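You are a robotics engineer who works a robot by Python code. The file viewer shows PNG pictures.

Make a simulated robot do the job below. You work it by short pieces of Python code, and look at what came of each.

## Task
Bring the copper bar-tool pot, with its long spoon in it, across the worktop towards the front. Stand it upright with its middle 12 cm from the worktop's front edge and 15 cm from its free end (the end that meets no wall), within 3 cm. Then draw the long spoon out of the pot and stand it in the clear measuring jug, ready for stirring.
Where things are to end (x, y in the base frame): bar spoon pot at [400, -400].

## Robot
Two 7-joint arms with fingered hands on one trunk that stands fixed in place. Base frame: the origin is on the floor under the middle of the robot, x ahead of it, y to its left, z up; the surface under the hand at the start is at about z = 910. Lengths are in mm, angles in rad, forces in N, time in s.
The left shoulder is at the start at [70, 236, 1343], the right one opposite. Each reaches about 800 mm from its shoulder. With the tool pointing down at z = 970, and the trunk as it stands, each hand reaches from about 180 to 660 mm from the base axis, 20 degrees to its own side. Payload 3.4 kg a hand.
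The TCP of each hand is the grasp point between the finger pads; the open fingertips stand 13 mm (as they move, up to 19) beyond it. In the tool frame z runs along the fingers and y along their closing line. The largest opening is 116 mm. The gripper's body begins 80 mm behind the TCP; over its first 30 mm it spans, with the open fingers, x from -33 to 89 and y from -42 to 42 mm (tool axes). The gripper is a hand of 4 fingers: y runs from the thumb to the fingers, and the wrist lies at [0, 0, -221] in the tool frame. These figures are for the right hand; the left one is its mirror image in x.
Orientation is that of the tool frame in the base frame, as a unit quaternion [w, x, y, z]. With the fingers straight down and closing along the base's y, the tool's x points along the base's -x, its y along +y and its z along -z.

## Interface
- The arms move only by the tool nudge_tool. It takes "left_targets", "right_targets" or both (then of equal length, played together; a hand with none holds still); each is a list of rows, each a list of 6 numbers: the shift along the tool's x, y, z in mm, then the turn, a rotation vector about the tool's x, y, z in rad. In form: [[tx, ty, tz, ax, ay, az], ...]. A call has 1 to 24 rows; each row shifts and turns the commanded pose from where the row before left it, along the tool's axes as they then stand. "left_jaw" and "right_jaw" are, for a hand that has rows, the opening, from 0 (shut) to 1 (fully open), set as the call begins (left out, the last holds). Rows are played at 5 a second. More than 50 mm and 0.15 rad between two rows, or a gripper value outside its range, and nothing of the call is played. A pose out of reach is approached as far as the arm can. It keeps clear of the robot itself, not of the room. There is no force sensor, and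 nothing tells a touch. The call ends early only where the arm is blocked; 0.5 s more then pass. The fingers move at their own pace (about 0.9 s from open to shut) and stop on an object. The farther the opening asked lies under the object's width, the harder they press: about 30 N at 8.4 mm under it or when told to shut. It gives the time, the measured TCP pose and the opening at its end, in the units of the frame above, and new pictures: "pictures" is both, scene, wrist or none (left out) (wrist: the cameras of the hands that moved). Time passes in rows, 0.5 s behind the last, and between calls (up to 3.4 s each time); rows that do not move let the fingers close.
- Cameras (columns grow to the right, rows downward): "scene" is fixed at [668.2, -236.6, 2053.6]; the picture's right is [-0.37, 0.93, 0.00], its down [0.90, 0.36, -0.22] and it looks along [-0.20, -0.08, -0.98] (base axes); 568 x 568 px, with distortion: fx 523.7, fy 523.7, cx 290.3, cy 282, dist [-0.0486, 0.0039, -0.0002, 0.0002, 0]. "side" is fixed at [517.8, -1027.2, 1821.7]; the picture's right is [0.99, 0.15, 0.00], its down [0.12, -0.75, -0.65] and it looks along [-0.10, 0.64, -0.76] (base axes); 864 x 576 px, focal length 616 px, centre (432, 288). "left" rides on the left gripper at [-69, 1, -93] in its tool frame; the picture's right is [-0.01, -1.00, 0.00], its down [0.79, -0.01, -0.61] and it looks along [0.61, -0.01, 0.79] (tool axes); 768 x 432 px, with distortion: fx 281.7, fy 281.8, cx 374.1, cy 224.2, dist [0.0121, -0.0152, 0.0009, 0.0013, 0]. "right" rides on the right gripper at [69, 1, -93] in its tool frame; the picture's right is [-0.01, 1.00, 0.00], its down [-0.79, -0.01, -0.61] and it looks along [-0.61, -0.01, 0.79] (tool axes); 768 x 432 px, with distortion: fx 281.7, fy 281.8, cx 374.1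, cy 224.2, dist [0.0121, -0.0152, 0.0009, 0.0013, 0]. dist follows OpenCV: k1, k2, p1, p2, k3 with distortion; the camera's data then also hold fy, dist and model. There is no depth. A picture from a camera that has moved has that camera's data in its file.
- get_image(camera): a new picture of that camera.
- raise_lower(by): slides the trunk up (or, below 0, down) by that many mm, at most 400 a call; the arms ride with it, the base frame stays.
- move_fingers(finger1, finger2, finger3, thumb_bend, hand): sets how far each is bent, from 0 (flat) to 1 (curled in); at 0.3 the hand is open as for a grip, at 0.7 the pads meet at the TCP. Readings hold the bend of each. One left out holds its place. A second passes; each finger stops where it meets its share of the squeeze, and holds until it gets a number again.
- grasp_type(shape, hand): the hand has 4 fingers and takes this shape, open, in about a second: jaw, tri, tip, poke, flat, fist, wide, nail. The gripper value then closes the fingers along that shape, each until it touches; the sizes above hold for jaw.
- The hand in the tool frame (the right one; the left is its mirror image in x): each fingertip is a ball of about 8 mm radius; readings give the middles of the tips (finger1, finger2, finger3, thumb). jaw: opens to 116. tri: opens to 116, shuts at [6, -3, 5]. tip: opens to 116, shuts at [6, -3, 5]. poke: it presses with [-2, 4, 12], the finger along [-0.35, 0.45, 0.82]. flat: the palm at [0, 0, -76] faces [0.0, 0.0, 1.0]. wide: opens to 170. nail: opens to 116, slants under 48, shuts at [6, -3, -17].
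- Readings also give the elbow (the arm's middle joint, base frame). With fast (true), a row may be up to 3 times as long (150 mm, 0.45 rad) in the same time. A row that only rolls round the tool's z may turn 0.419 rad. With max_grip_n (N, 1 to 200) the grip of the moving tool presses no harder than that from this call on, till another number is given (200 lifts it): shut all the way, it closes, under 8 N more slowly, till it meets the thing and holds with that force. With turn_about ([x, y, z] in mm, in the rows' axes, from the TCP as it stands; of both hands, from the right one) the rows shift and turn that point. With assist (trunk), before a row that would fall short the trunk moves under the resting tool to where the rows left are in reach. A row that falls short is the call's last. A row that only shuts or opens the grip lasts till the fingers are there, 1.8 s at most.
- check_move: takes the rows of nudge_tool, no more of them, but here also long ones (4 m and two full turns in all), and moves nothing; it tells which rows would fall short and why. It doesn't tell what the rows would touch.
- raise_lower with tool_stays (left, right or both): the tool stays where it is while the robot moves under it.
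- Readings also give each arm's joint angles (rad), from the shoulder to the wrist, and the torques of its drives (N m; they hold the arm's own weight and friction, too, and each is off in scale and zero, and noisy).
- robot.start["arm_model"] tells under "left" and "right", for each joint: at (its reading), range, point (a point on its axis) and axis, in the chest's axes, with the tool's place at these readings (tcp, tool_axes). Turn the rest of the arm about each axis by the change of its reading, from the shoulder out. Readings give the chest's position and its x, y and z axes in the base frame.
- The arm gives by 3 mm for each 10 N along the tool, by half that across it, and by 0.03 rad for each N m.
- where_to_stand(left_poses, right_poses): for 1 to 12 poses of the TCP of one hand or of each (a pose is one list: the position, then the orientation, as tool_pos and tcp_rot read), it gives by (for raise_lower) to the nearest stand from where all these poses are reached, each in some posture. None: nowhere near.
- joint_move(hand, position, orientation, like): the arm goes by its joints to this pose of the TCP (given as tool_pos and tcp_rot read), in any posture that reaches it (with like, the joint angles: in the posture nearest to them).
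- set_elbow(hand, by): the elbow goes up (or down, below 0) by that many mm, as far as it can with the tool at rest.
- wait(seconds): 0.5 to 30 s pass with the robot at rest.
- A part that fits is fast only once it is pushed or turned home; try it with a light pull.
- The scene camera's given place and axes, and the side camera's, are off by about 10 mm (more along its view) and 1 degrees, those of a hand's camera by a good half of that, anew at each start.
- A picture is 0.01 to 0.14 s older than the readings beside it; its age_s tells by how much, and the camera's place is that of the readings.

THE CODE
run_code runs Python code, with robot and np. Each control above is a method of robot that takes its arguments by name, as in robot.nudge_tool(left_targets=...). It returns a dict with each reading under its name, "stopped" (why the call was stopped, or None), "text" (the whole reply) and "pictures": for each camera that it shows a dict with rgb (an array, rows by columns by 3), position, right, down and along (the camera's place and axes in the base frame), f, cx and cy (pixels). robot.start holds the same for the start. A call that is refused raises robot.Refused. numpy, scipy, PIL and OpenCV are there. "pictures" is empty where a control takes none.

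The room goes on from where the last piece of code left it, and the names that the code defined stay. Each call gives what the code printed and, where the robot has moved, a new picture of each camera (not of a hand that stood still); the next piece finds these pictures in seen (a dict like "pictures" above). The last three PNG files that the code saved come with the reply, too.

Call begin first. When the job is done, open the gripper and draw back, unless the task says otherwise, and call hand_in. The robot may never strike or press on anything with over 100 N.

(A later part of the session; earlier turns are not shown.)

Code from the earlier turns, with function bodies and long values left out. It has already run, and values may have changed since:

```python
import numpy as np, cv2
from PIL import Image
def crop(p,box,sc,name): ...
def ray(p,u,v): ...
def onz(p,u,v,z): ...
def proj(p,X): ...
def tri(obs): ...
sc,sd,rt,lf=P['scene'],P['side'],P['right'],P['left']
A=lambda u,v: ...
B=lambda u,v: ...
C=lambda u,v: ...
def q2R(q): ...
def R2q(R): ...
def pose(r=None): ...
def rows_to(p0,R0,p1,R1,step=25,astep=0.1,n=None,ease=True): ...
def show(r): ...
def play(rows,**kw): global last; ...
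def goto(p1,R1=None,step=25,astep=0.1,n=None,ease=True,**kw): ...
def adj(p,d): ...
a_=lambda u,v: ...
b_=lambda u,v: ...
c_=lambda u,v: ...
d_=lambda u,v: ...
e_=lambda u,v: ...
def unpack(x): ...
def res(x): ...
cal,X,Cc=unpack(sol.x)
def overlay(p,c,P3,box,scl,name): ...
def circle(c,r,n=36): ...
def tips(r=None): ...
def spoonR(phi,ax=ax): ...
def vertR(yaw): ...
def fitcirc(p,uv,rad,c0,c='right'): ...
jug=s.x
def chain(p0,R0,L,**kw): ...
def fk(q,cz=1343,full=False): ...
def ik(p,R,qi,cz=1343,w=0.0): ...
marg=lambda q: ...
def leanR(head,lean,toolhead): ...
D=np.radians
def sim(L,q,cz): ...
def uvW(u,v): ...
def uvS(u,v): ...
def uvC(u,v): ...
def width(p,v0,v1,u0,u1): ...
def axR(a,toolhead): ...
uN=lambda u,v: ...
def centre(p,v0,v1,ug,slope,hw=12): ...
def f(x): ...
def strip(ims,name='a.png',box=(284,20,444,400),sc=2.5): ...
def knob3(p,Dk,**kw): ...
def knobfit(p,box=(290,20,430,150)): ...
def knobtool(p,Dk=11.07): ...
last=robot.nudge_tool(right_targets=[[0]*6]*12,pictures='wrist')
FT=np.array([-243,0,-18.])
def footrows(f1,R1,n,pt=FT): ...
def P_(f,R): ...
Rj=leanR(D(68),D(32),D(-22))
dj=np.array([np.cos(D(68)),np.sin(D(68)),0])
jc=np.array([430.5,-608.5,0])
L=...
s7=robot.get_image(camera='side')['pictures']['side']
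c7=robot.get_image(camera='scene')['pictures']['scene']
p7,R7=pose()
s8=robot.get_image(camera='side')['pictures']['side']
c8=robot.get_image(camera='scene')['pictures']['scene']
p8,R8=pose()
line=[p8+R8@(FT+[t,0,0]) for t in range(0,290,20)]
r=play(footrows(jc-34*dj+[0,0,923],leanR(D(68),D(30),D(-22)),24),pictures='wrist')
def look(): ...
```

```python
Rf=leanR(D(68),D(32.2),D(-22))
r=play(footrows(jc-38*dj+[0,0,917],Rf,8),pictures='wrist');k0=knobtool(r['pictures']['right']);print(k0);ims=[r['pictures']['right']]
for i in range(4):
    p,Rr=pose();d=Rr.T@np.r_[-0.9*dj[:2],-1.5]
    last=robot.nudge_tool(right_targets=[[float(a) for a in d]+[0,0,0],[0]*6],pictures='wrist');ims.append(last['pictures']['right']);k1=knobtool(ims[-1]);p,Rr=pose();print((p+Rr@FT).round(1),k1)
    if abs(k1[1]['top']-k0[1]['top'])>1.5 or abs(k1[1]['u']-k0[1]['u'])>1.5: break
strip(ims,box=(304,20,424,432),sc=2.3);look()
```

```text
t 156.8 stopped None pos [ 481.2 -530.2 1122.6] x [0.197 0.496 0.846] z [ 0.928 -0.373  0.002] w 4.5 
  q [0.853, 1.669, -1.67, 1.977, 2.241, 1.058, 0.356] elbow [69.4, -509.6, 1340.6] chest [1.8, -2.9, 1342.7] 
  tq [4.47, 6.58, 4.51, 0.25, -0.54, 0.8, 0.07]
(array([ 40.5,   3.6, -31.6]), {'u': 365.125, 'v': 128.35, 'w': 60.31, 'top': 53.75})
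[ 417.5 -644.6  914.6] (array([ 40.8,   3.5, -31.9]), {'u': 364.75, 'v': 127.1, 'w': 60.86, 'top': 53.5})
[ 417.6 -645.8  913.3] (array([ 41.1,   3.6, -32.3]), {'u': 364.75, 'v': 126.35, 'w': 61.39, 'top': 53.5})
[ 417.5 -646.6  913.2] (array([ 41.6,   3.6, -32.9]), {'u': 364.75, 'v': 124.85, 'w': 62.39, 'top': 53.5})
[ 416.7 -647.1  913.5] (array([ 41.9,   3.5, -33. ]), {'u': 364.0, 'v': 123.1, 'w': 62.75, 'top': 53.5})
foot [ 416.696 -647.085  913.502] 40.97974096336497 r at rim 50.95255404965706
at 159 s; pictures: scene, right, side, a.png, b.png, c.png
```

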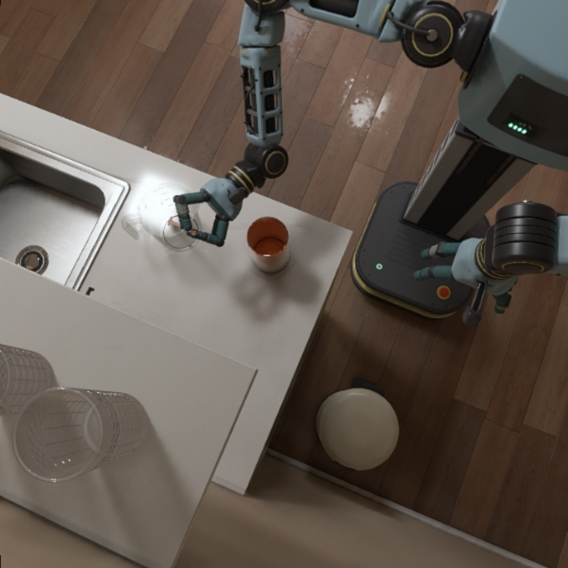

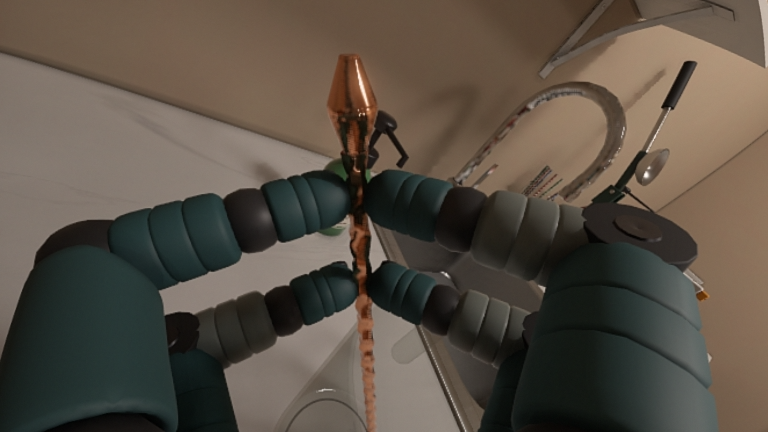

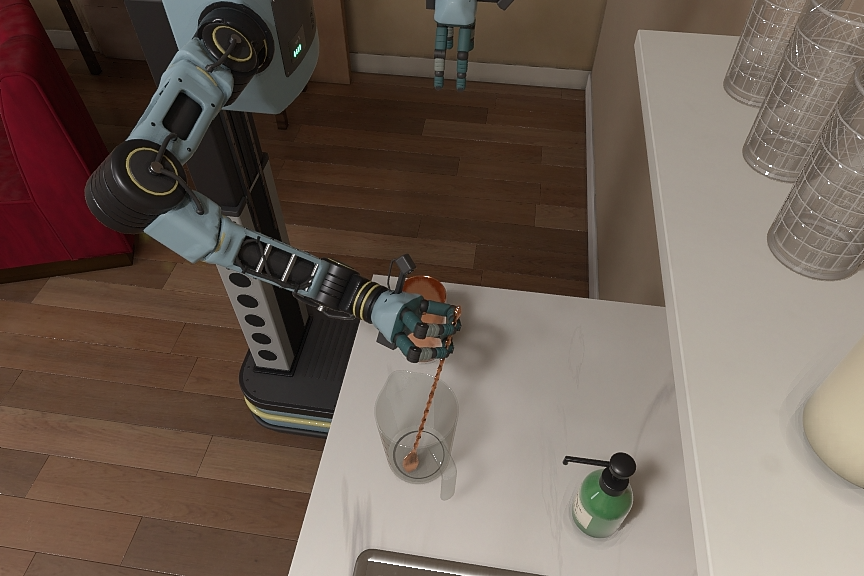

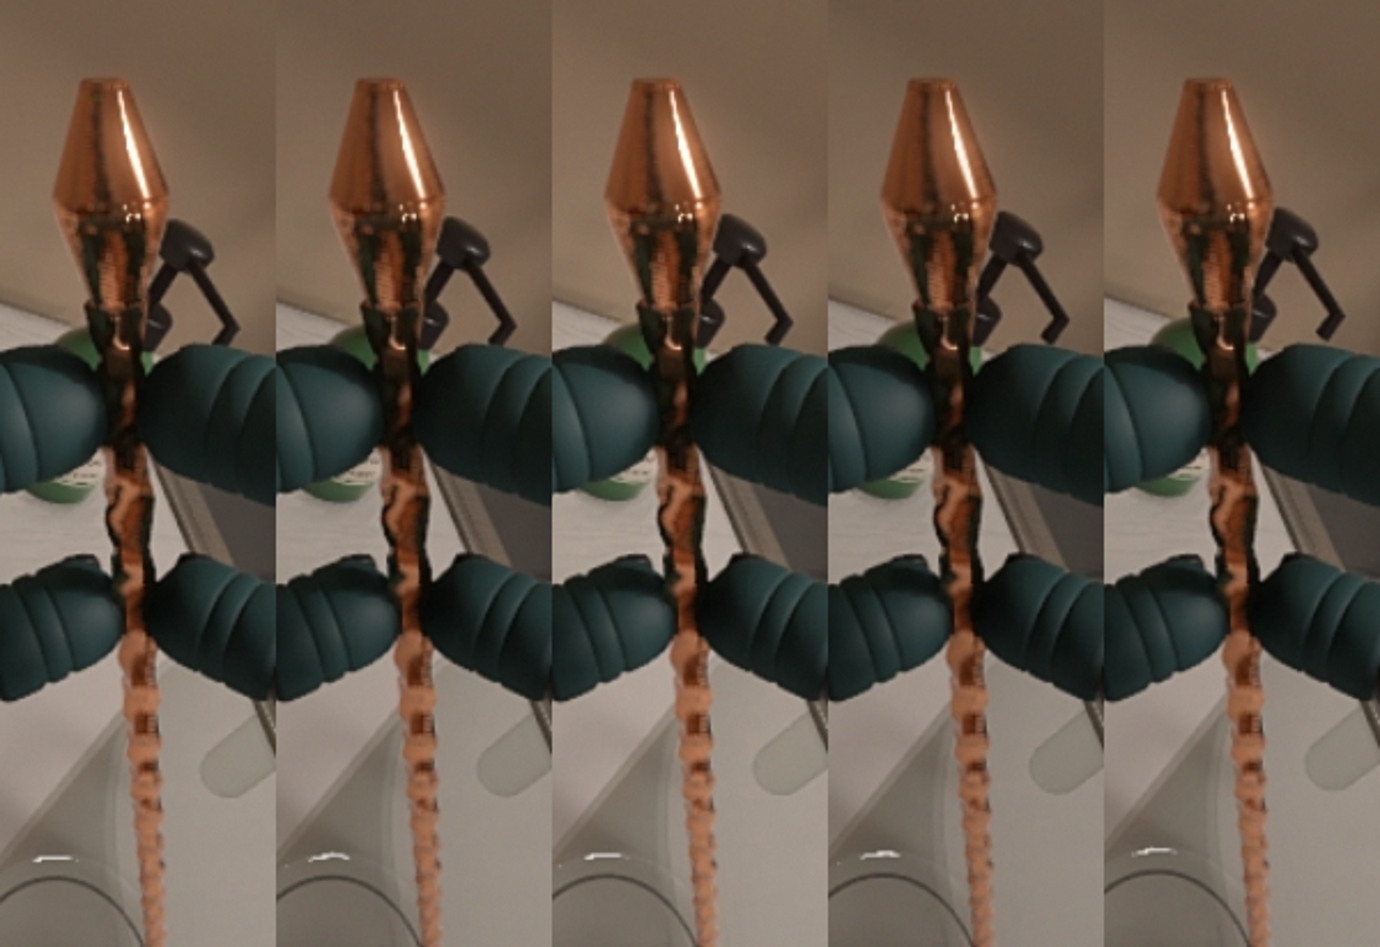

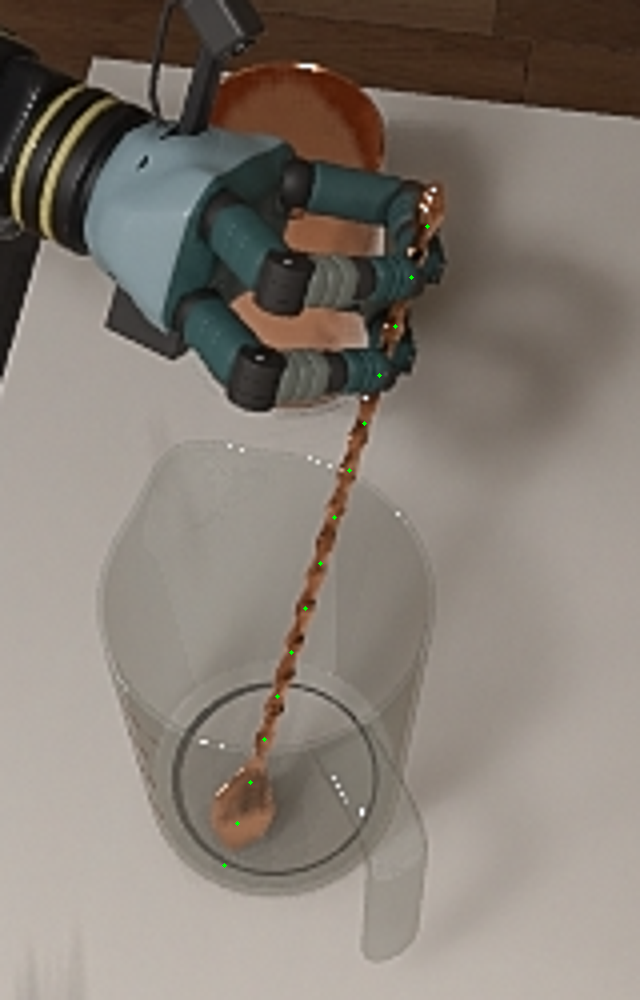

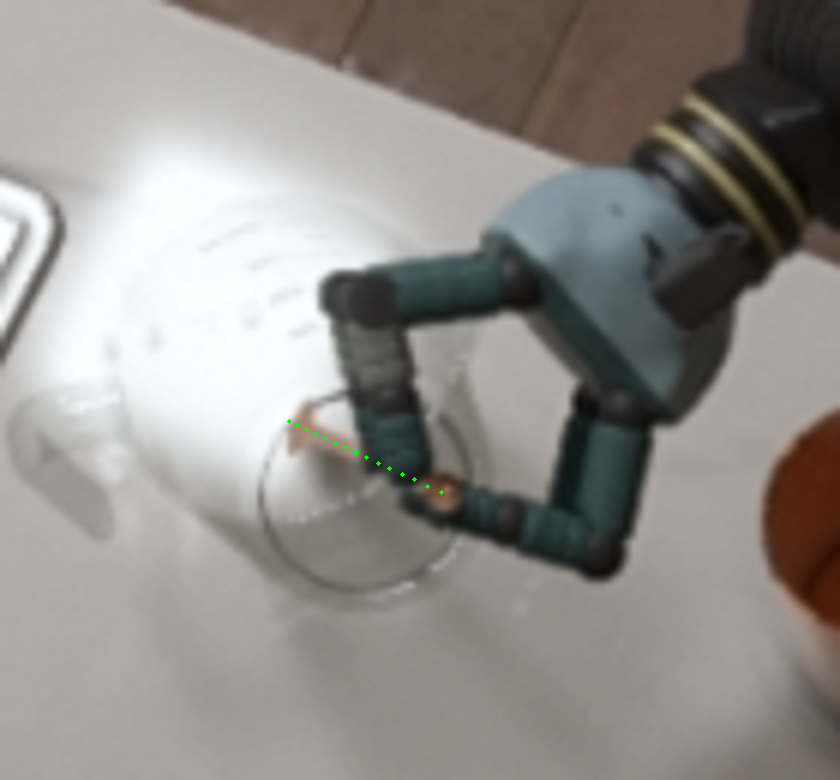

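```python
def marks(p):
    im=p['rgb'].astype(float);ch=(im[...,0]-im[...,2])/(im.sum(2)+1)
    a=ch[45:62,346:354].mean(1);top=45+np.sum(np.clip((0.30-a)/(0.30-a[:3].mean()),0,1)[:14])
    b=np.clip(ch[400:430,350:392].mean(0)-0.12,0,None);return round(float(top),2),round(float(350+(b*np.arange(42)).sum()/b.sum()),2)
print([marks(i) for i in ims]);m0=marks(ims[-1]);ims=[ims[-1]]
for i in range(4):
    p,Rr=pose();d=Rr.T@np.r_[-0.5*dj[:2],-1.6]
    last=robot.nudge_tool(right_targets=[[float(a) for a in d]+[0,0,0],[0]*6],pictures='wrist');ims.append(last['pictures']['right']);m1=marks(ims[-1]);p,Rr=pose();print((p+Rr@FT).round(1),m1)
    if abs(m1[0]-m0[0])>0.9 or abs(m1[1]-m0[1])>0.8: break
strip(ims,box=(304,20,424,432),sc=2.3);look()
```

```text
[(53.97, 369.84), (53.98, 369.84), (54.26, 369.84), (54.15, 369.84), (54.14, 369.83)]
[ 415.5 -647.1  908.6] (53.58, 370.58)
[ 414.5 -647.8  907.9] (53.48, 372.07)
foot [ 414.516 -647.756  907.872] 42.38578699000139 r at rim 53.56057874647192
at 160 s; pictures: scene, right, side, a.png, b.png, c.png
```

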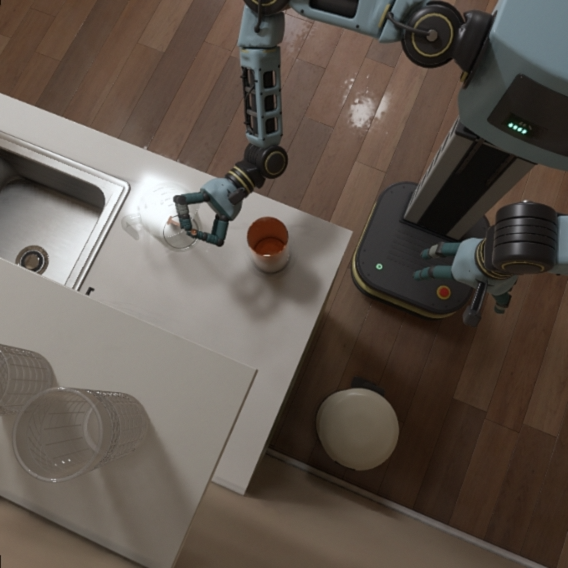

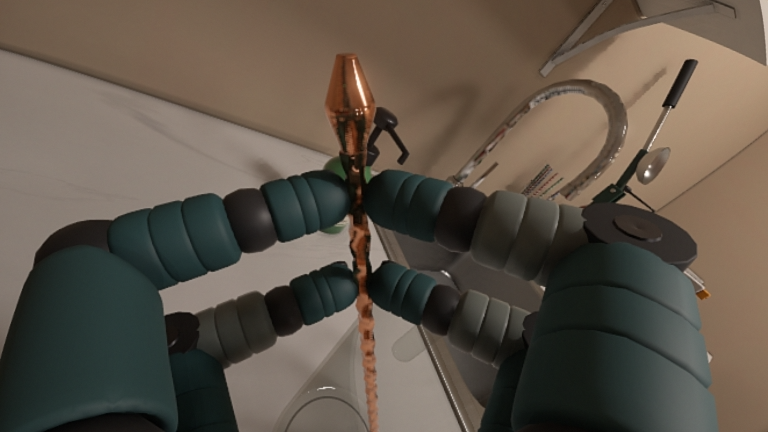

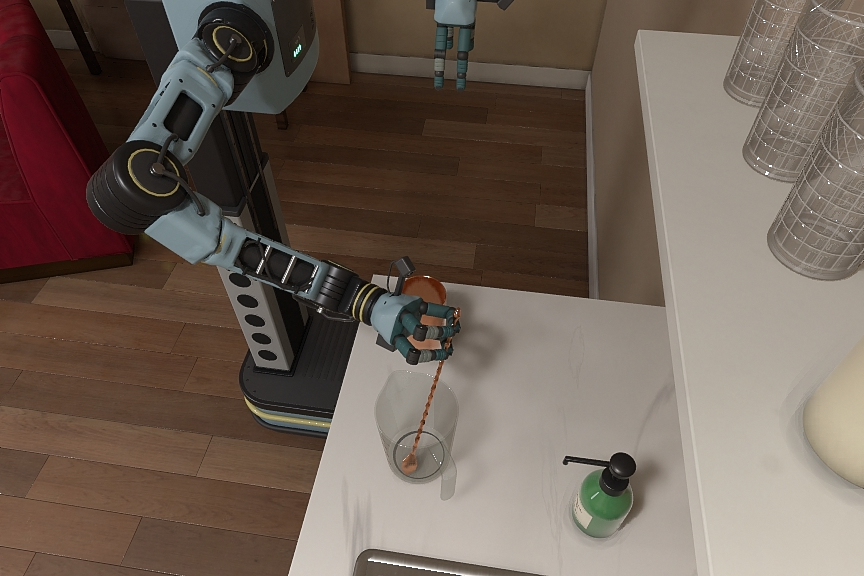

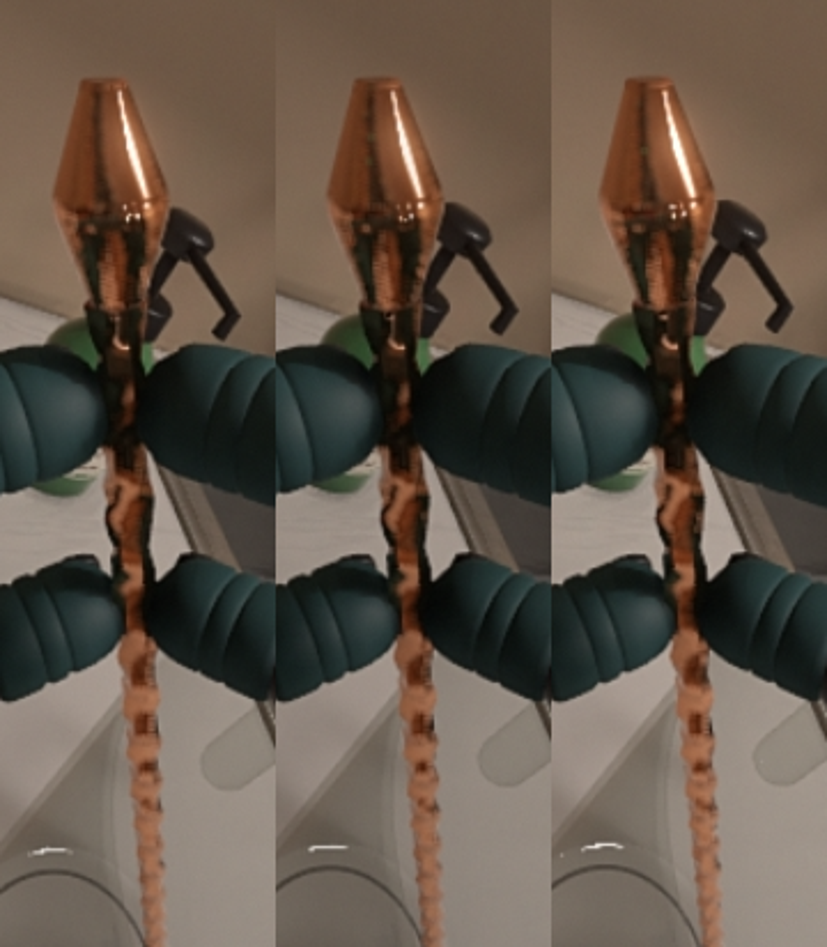

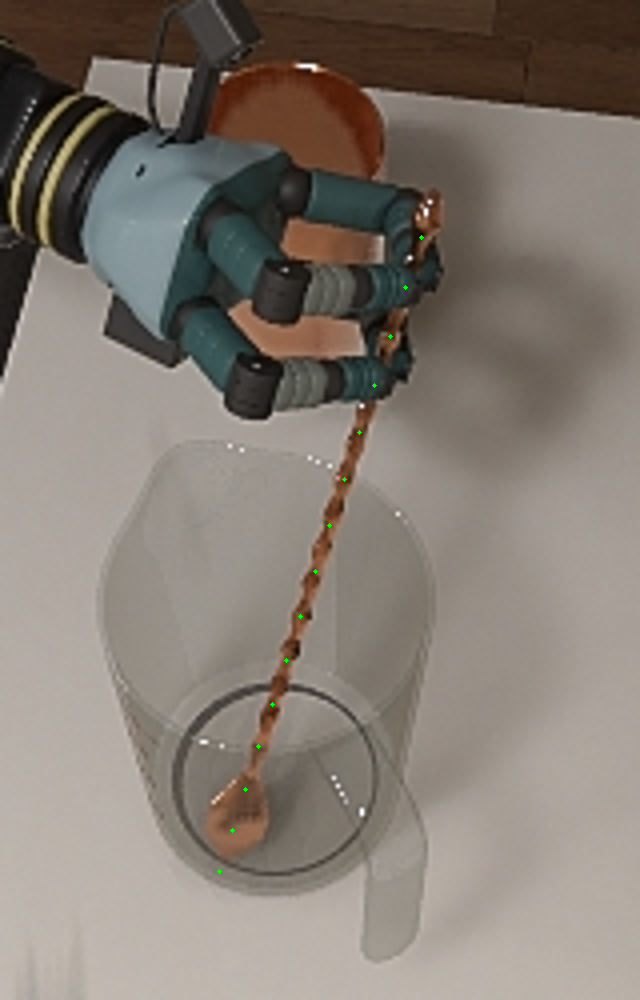

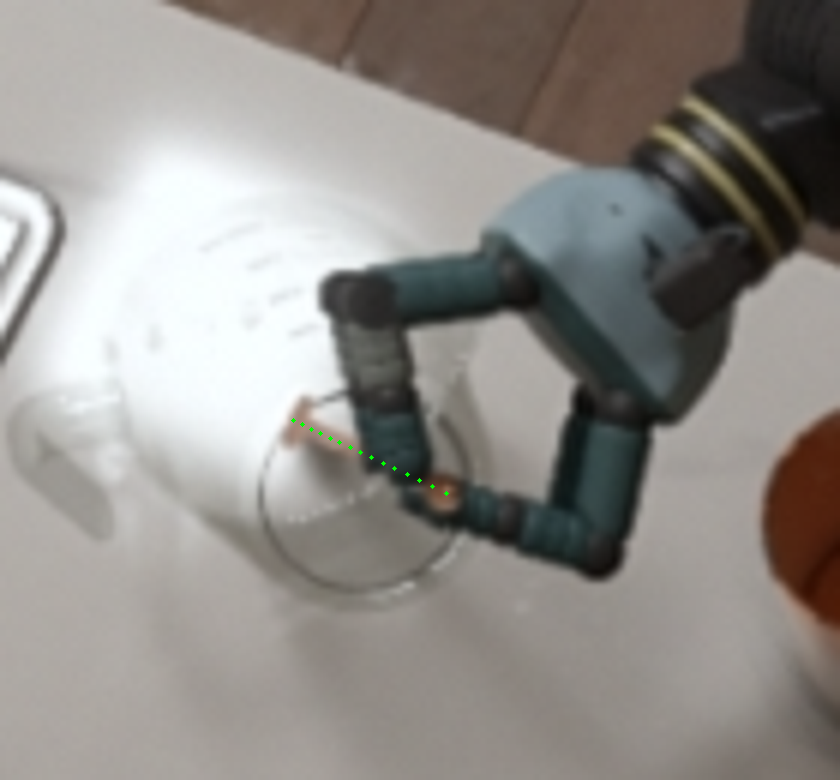

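```python
ims=[]
for j in (0.08,0.16,0.33):
    last=robot.nudge_tool(right_targets=[[0]*6]*4,right_jaw=j,pictures='wrist');ims.append(last['pictures']['right']);print(last['right_grip_width'])
strip(ims,box=(264,20,464,432),sc=2.3);look()
```

```text
8.5
18.9
39.2
foot [ 414.516 -647.856  907.672] 42.478420723539436 r at rim 53.59450372168386
at 164 s; pictures: scene, right, side, a.png, b.png, c.png
```

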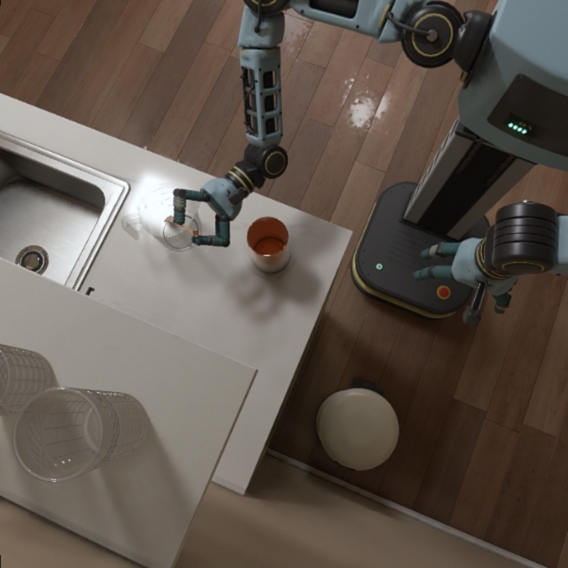

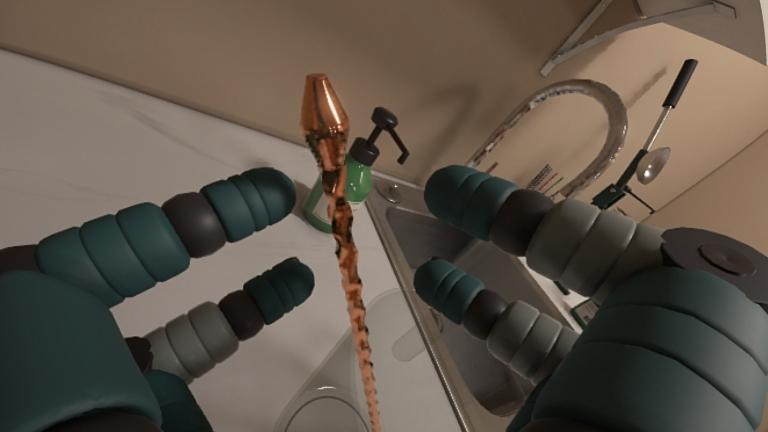

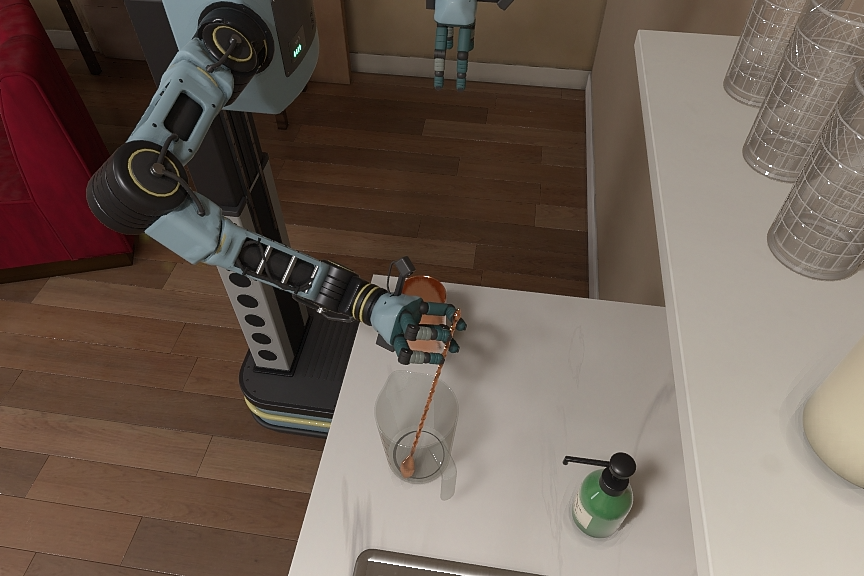

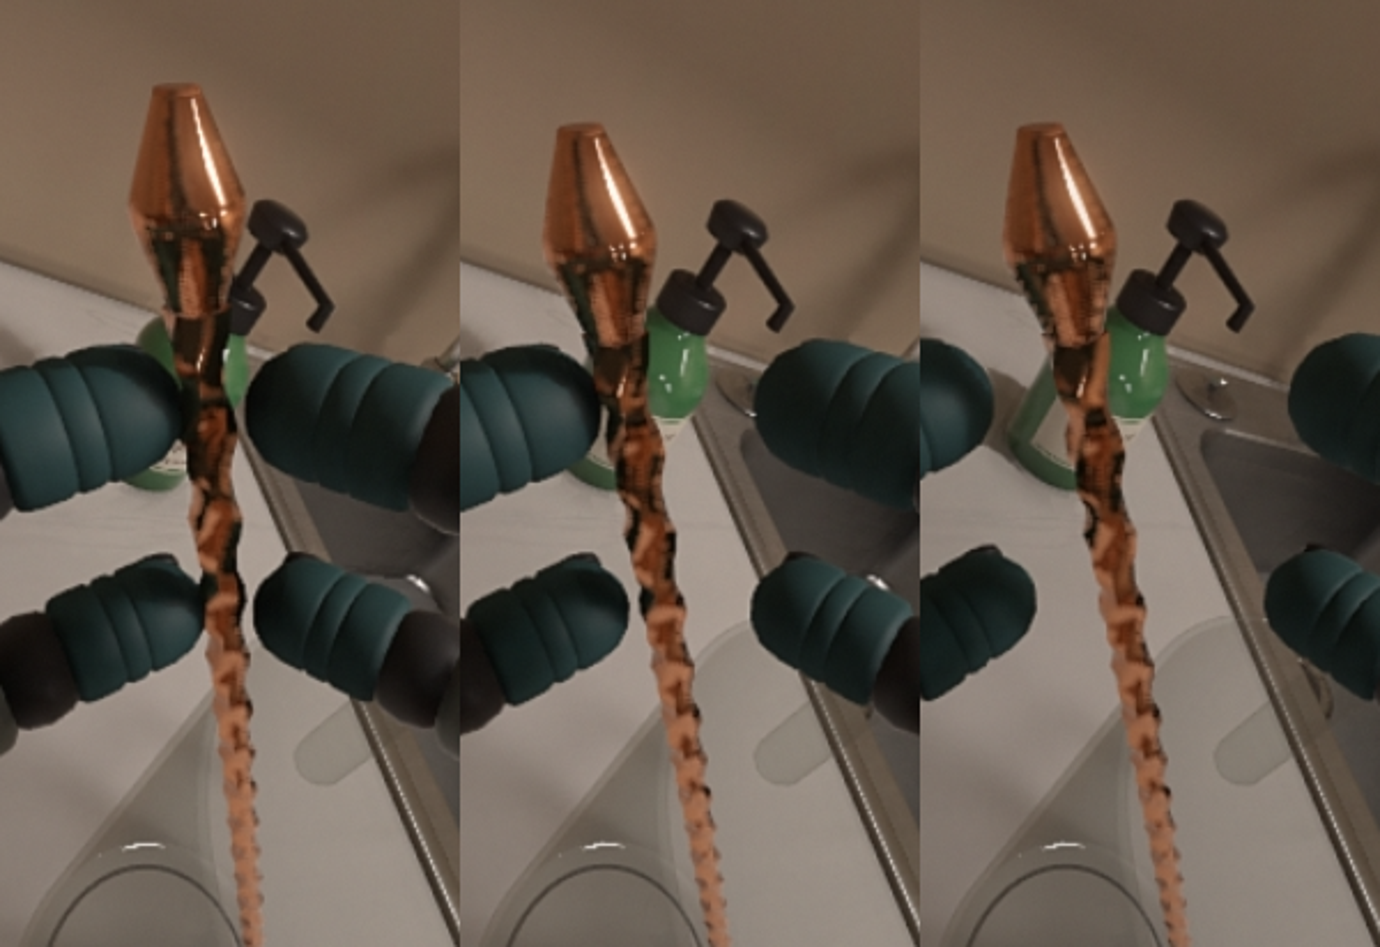

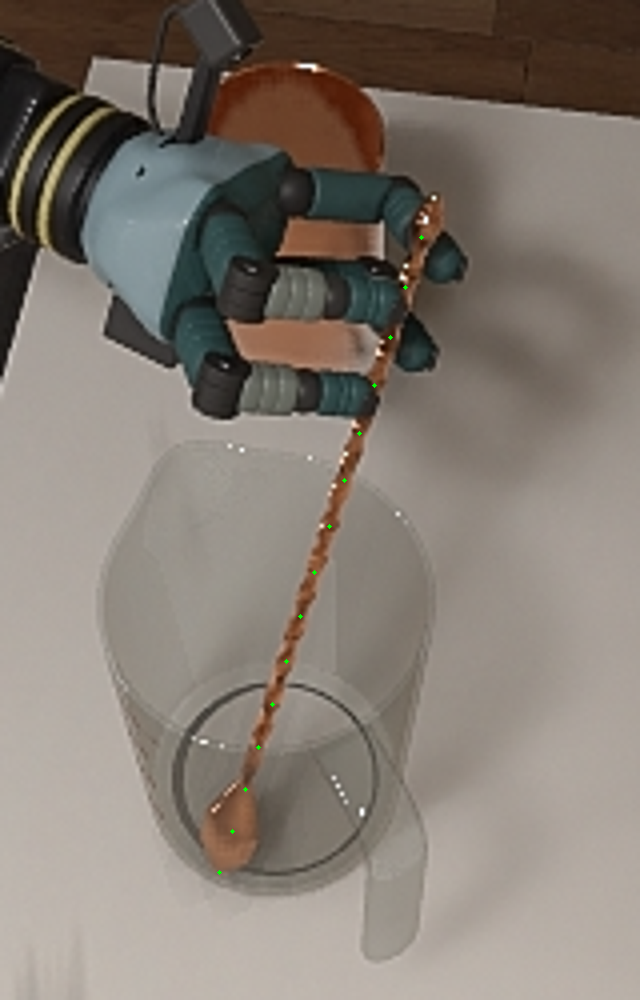

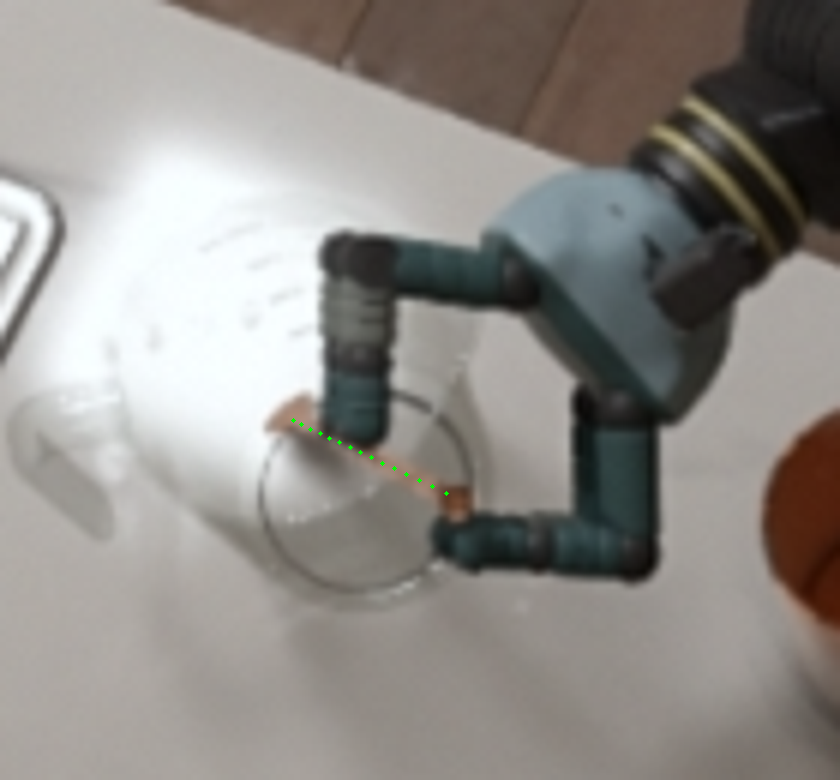

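```python
p,Rr=pose()
r=goto(p-30*Rr[:,2]+8*Rr[:,0]-3*Rr[:,1],Rr,step=8)
p,Rr=pose()
r=goto(p-25*Rr[:,2]+[0,0,130],Rr,step=18)
p0,R0=pose()
tp=np.array([340,-560,1300.]);tR=vertR(D(10))
print(robot.check_move(right_targets=rows_to(p0,R0,tp,tR,n=4))['text'])
r=goto(tp,tR,step=18,astep=0.07)
last=robot.grasp_type(shape='jaw',hand='right')
last=robot.wait(seconds=3);show(last)
```

```text
t 165.8 stopped None pos [ 455.7 -516.1 1118.2] x [0.199 0.498 0.844] z [ 0.926 -0.377  0.004] w 39.2 
  q [0.812, 1.709, -1.7, 2.063, 2.208, 1.138, 0.361] elbow [61.5, -510.3, 1348.0] chest [2.9, -1.6, 1342.7] 
  tq [3.48, 7.75, 3.93, 0.91, -0.56, 0.74, 0.08]
t 168.6 stopped None pos [ 432.6 -506.9 1247.5] x [0.198 0.498 0.844] z [ 0.927 -0.375  0.004] w 39.2 
  q [0.941, 2.11, -1.515, 2.412, 2.443, 0.899, 0.187] elbow [-20.7, -484.9, 1415.1] chest [0.8, -1.3, 1344.0] 
  tq [1.85, 6.1, 4.81, 0.34, -0.48, 0.65, 0.04]
every row is in reach
right fingertips at the last pose, as now bent (base frame): [[328.0, -589.0, 1321.0], [328.0, -589.0, 1283.0], [319.0, -538.0, 1283.0], [319.0, -538.0, 1321.0]]
t 172.5 stopped None pos [ 340.6 -560.8 1301. ] x [ 0.002 -0.001  1.   ] z [ 0.985  0.17  -0.001] w 39.2 
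  q [0.826, 2.452, -1.555, 1.976, 0.941, 0.96, 2.335] elbow [-73.1, -431.2, 1474.0] chest [0.9, -2.7, 1342.9] 
  tq [-0.88, 6.73, 4.31, -1.47, 0.54, 0.56, 0.0]
t 176.4 stopped None pos [ 340.8 -560.3 1300.8] x [ 0.002 -0.001  1.   ] z [ 0.985  0.17  -0.001] w 115.8 
  q [0.827, 2.452, -1.555, 1.977, 0.942, 0.958, 2.334] elbow [-73.1, -431.2, 1474.0] chest [0.9, -2.7, 1342.9] 
  tq [-1.43, 7.31, 4.6, -1.87, 0.5, 0.61, 0.01]
at 176 s; pictures: scene, right, side
```

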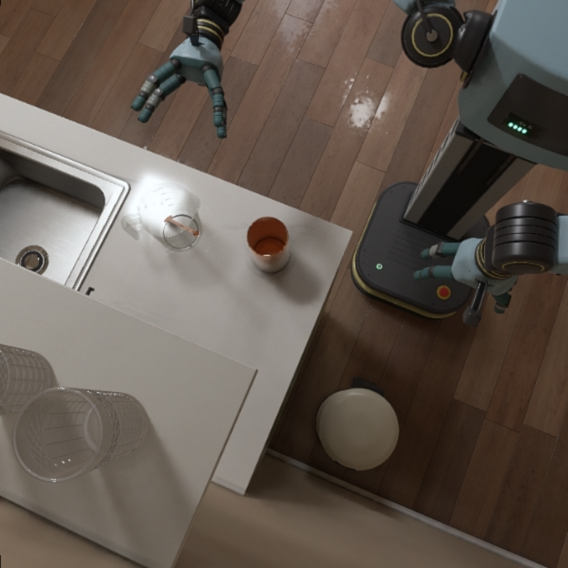

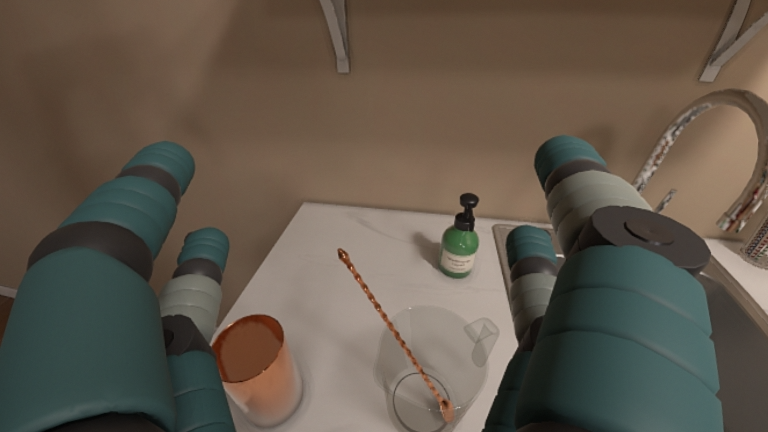

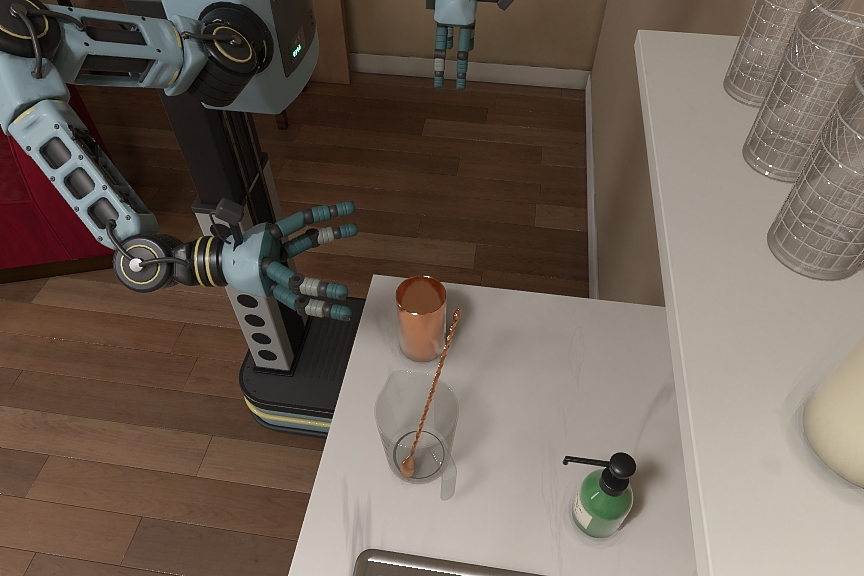

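```python
sF=seen['side'];cF=seen['scene']
overlay(sF,'side',circle([400,-396,1053],41.3)+circle(jug[:3],jug[3]),(340,250,680,560),3,'a.png')
overlay(cF,'scene',circle([400,-396,1053],41.3)+circle([430.5,-608,913],40.5),(110,160,370,300),4,'b.png')
d=np.abs(sF['rgb'].astype(int)-sd['rgb'].astype(int)).max(2);Image.fromarray(np.clip(d*4,0,255).astype(np.uint8)).save('c.png')
print('knob',tri([(adj(seen['right'],cal['right']),343,255),(adj(sF,cal['side']),457.5,313)]))
```

```text
knob (array([ 471.9, -500.5, 1144.9]), [2.0, 2.0])
at 176 s; pictures: a.png, b.png, c.png
```

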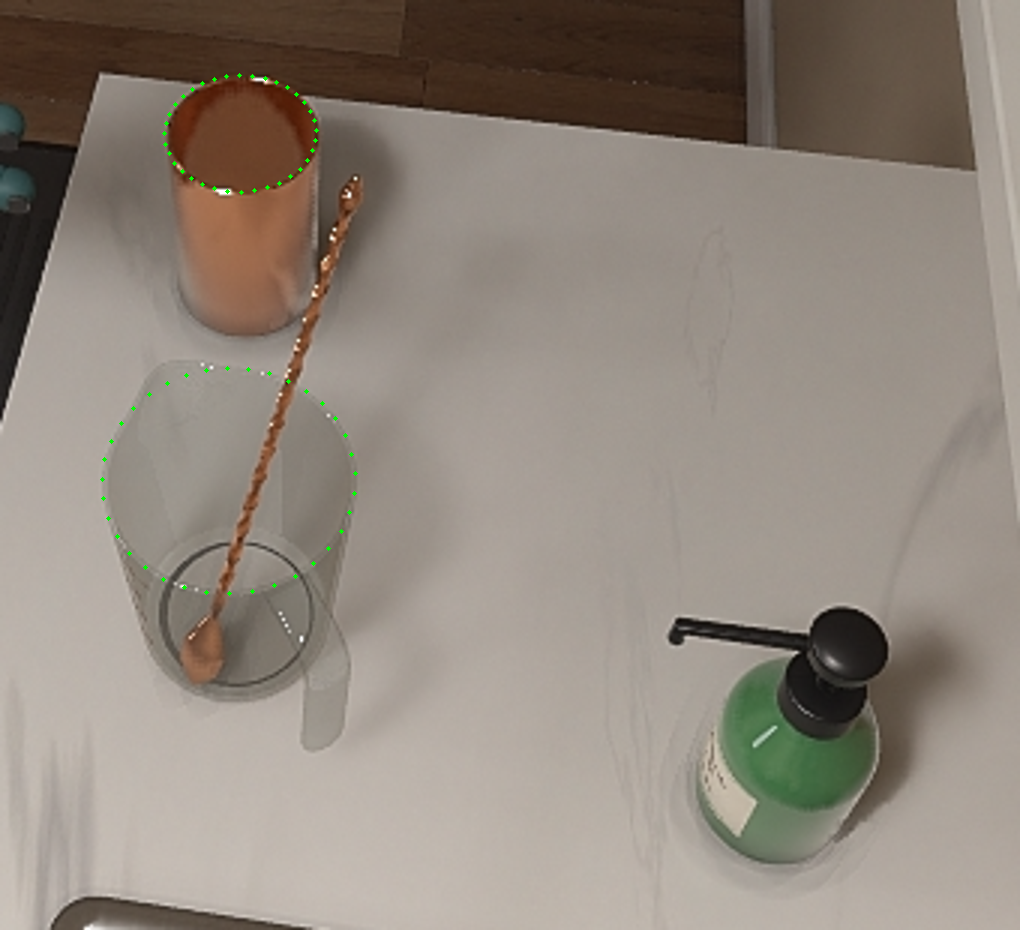

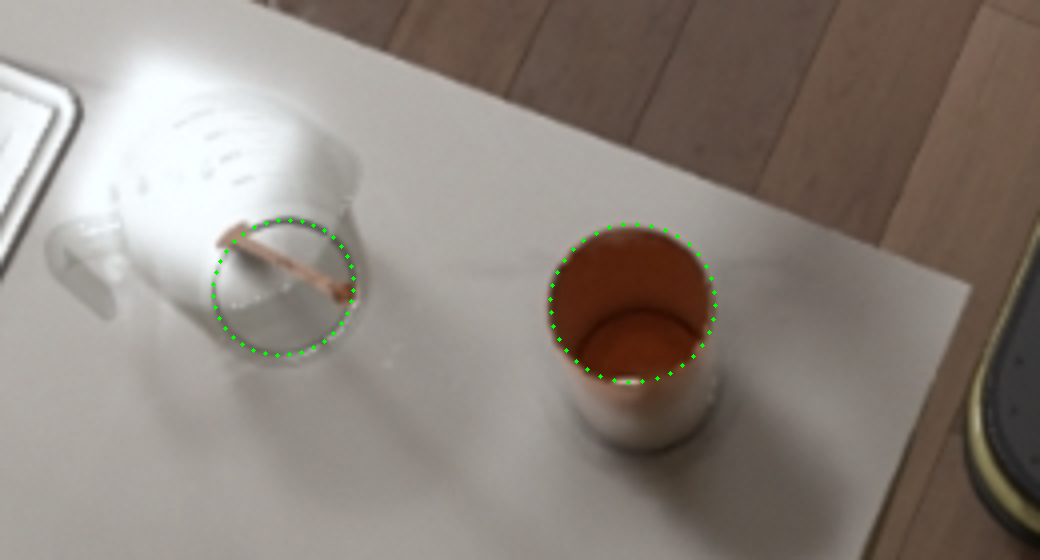

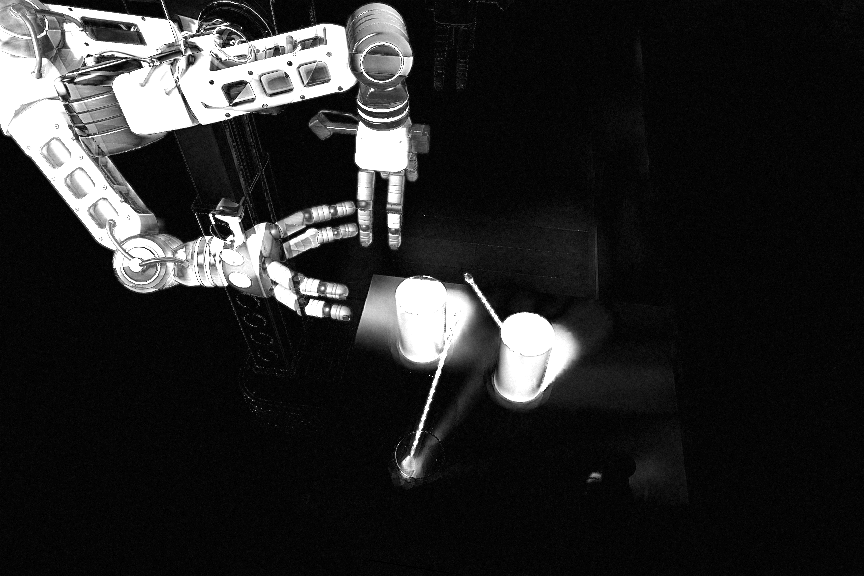

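Request:
hand_in()

```text
Handed in.
```

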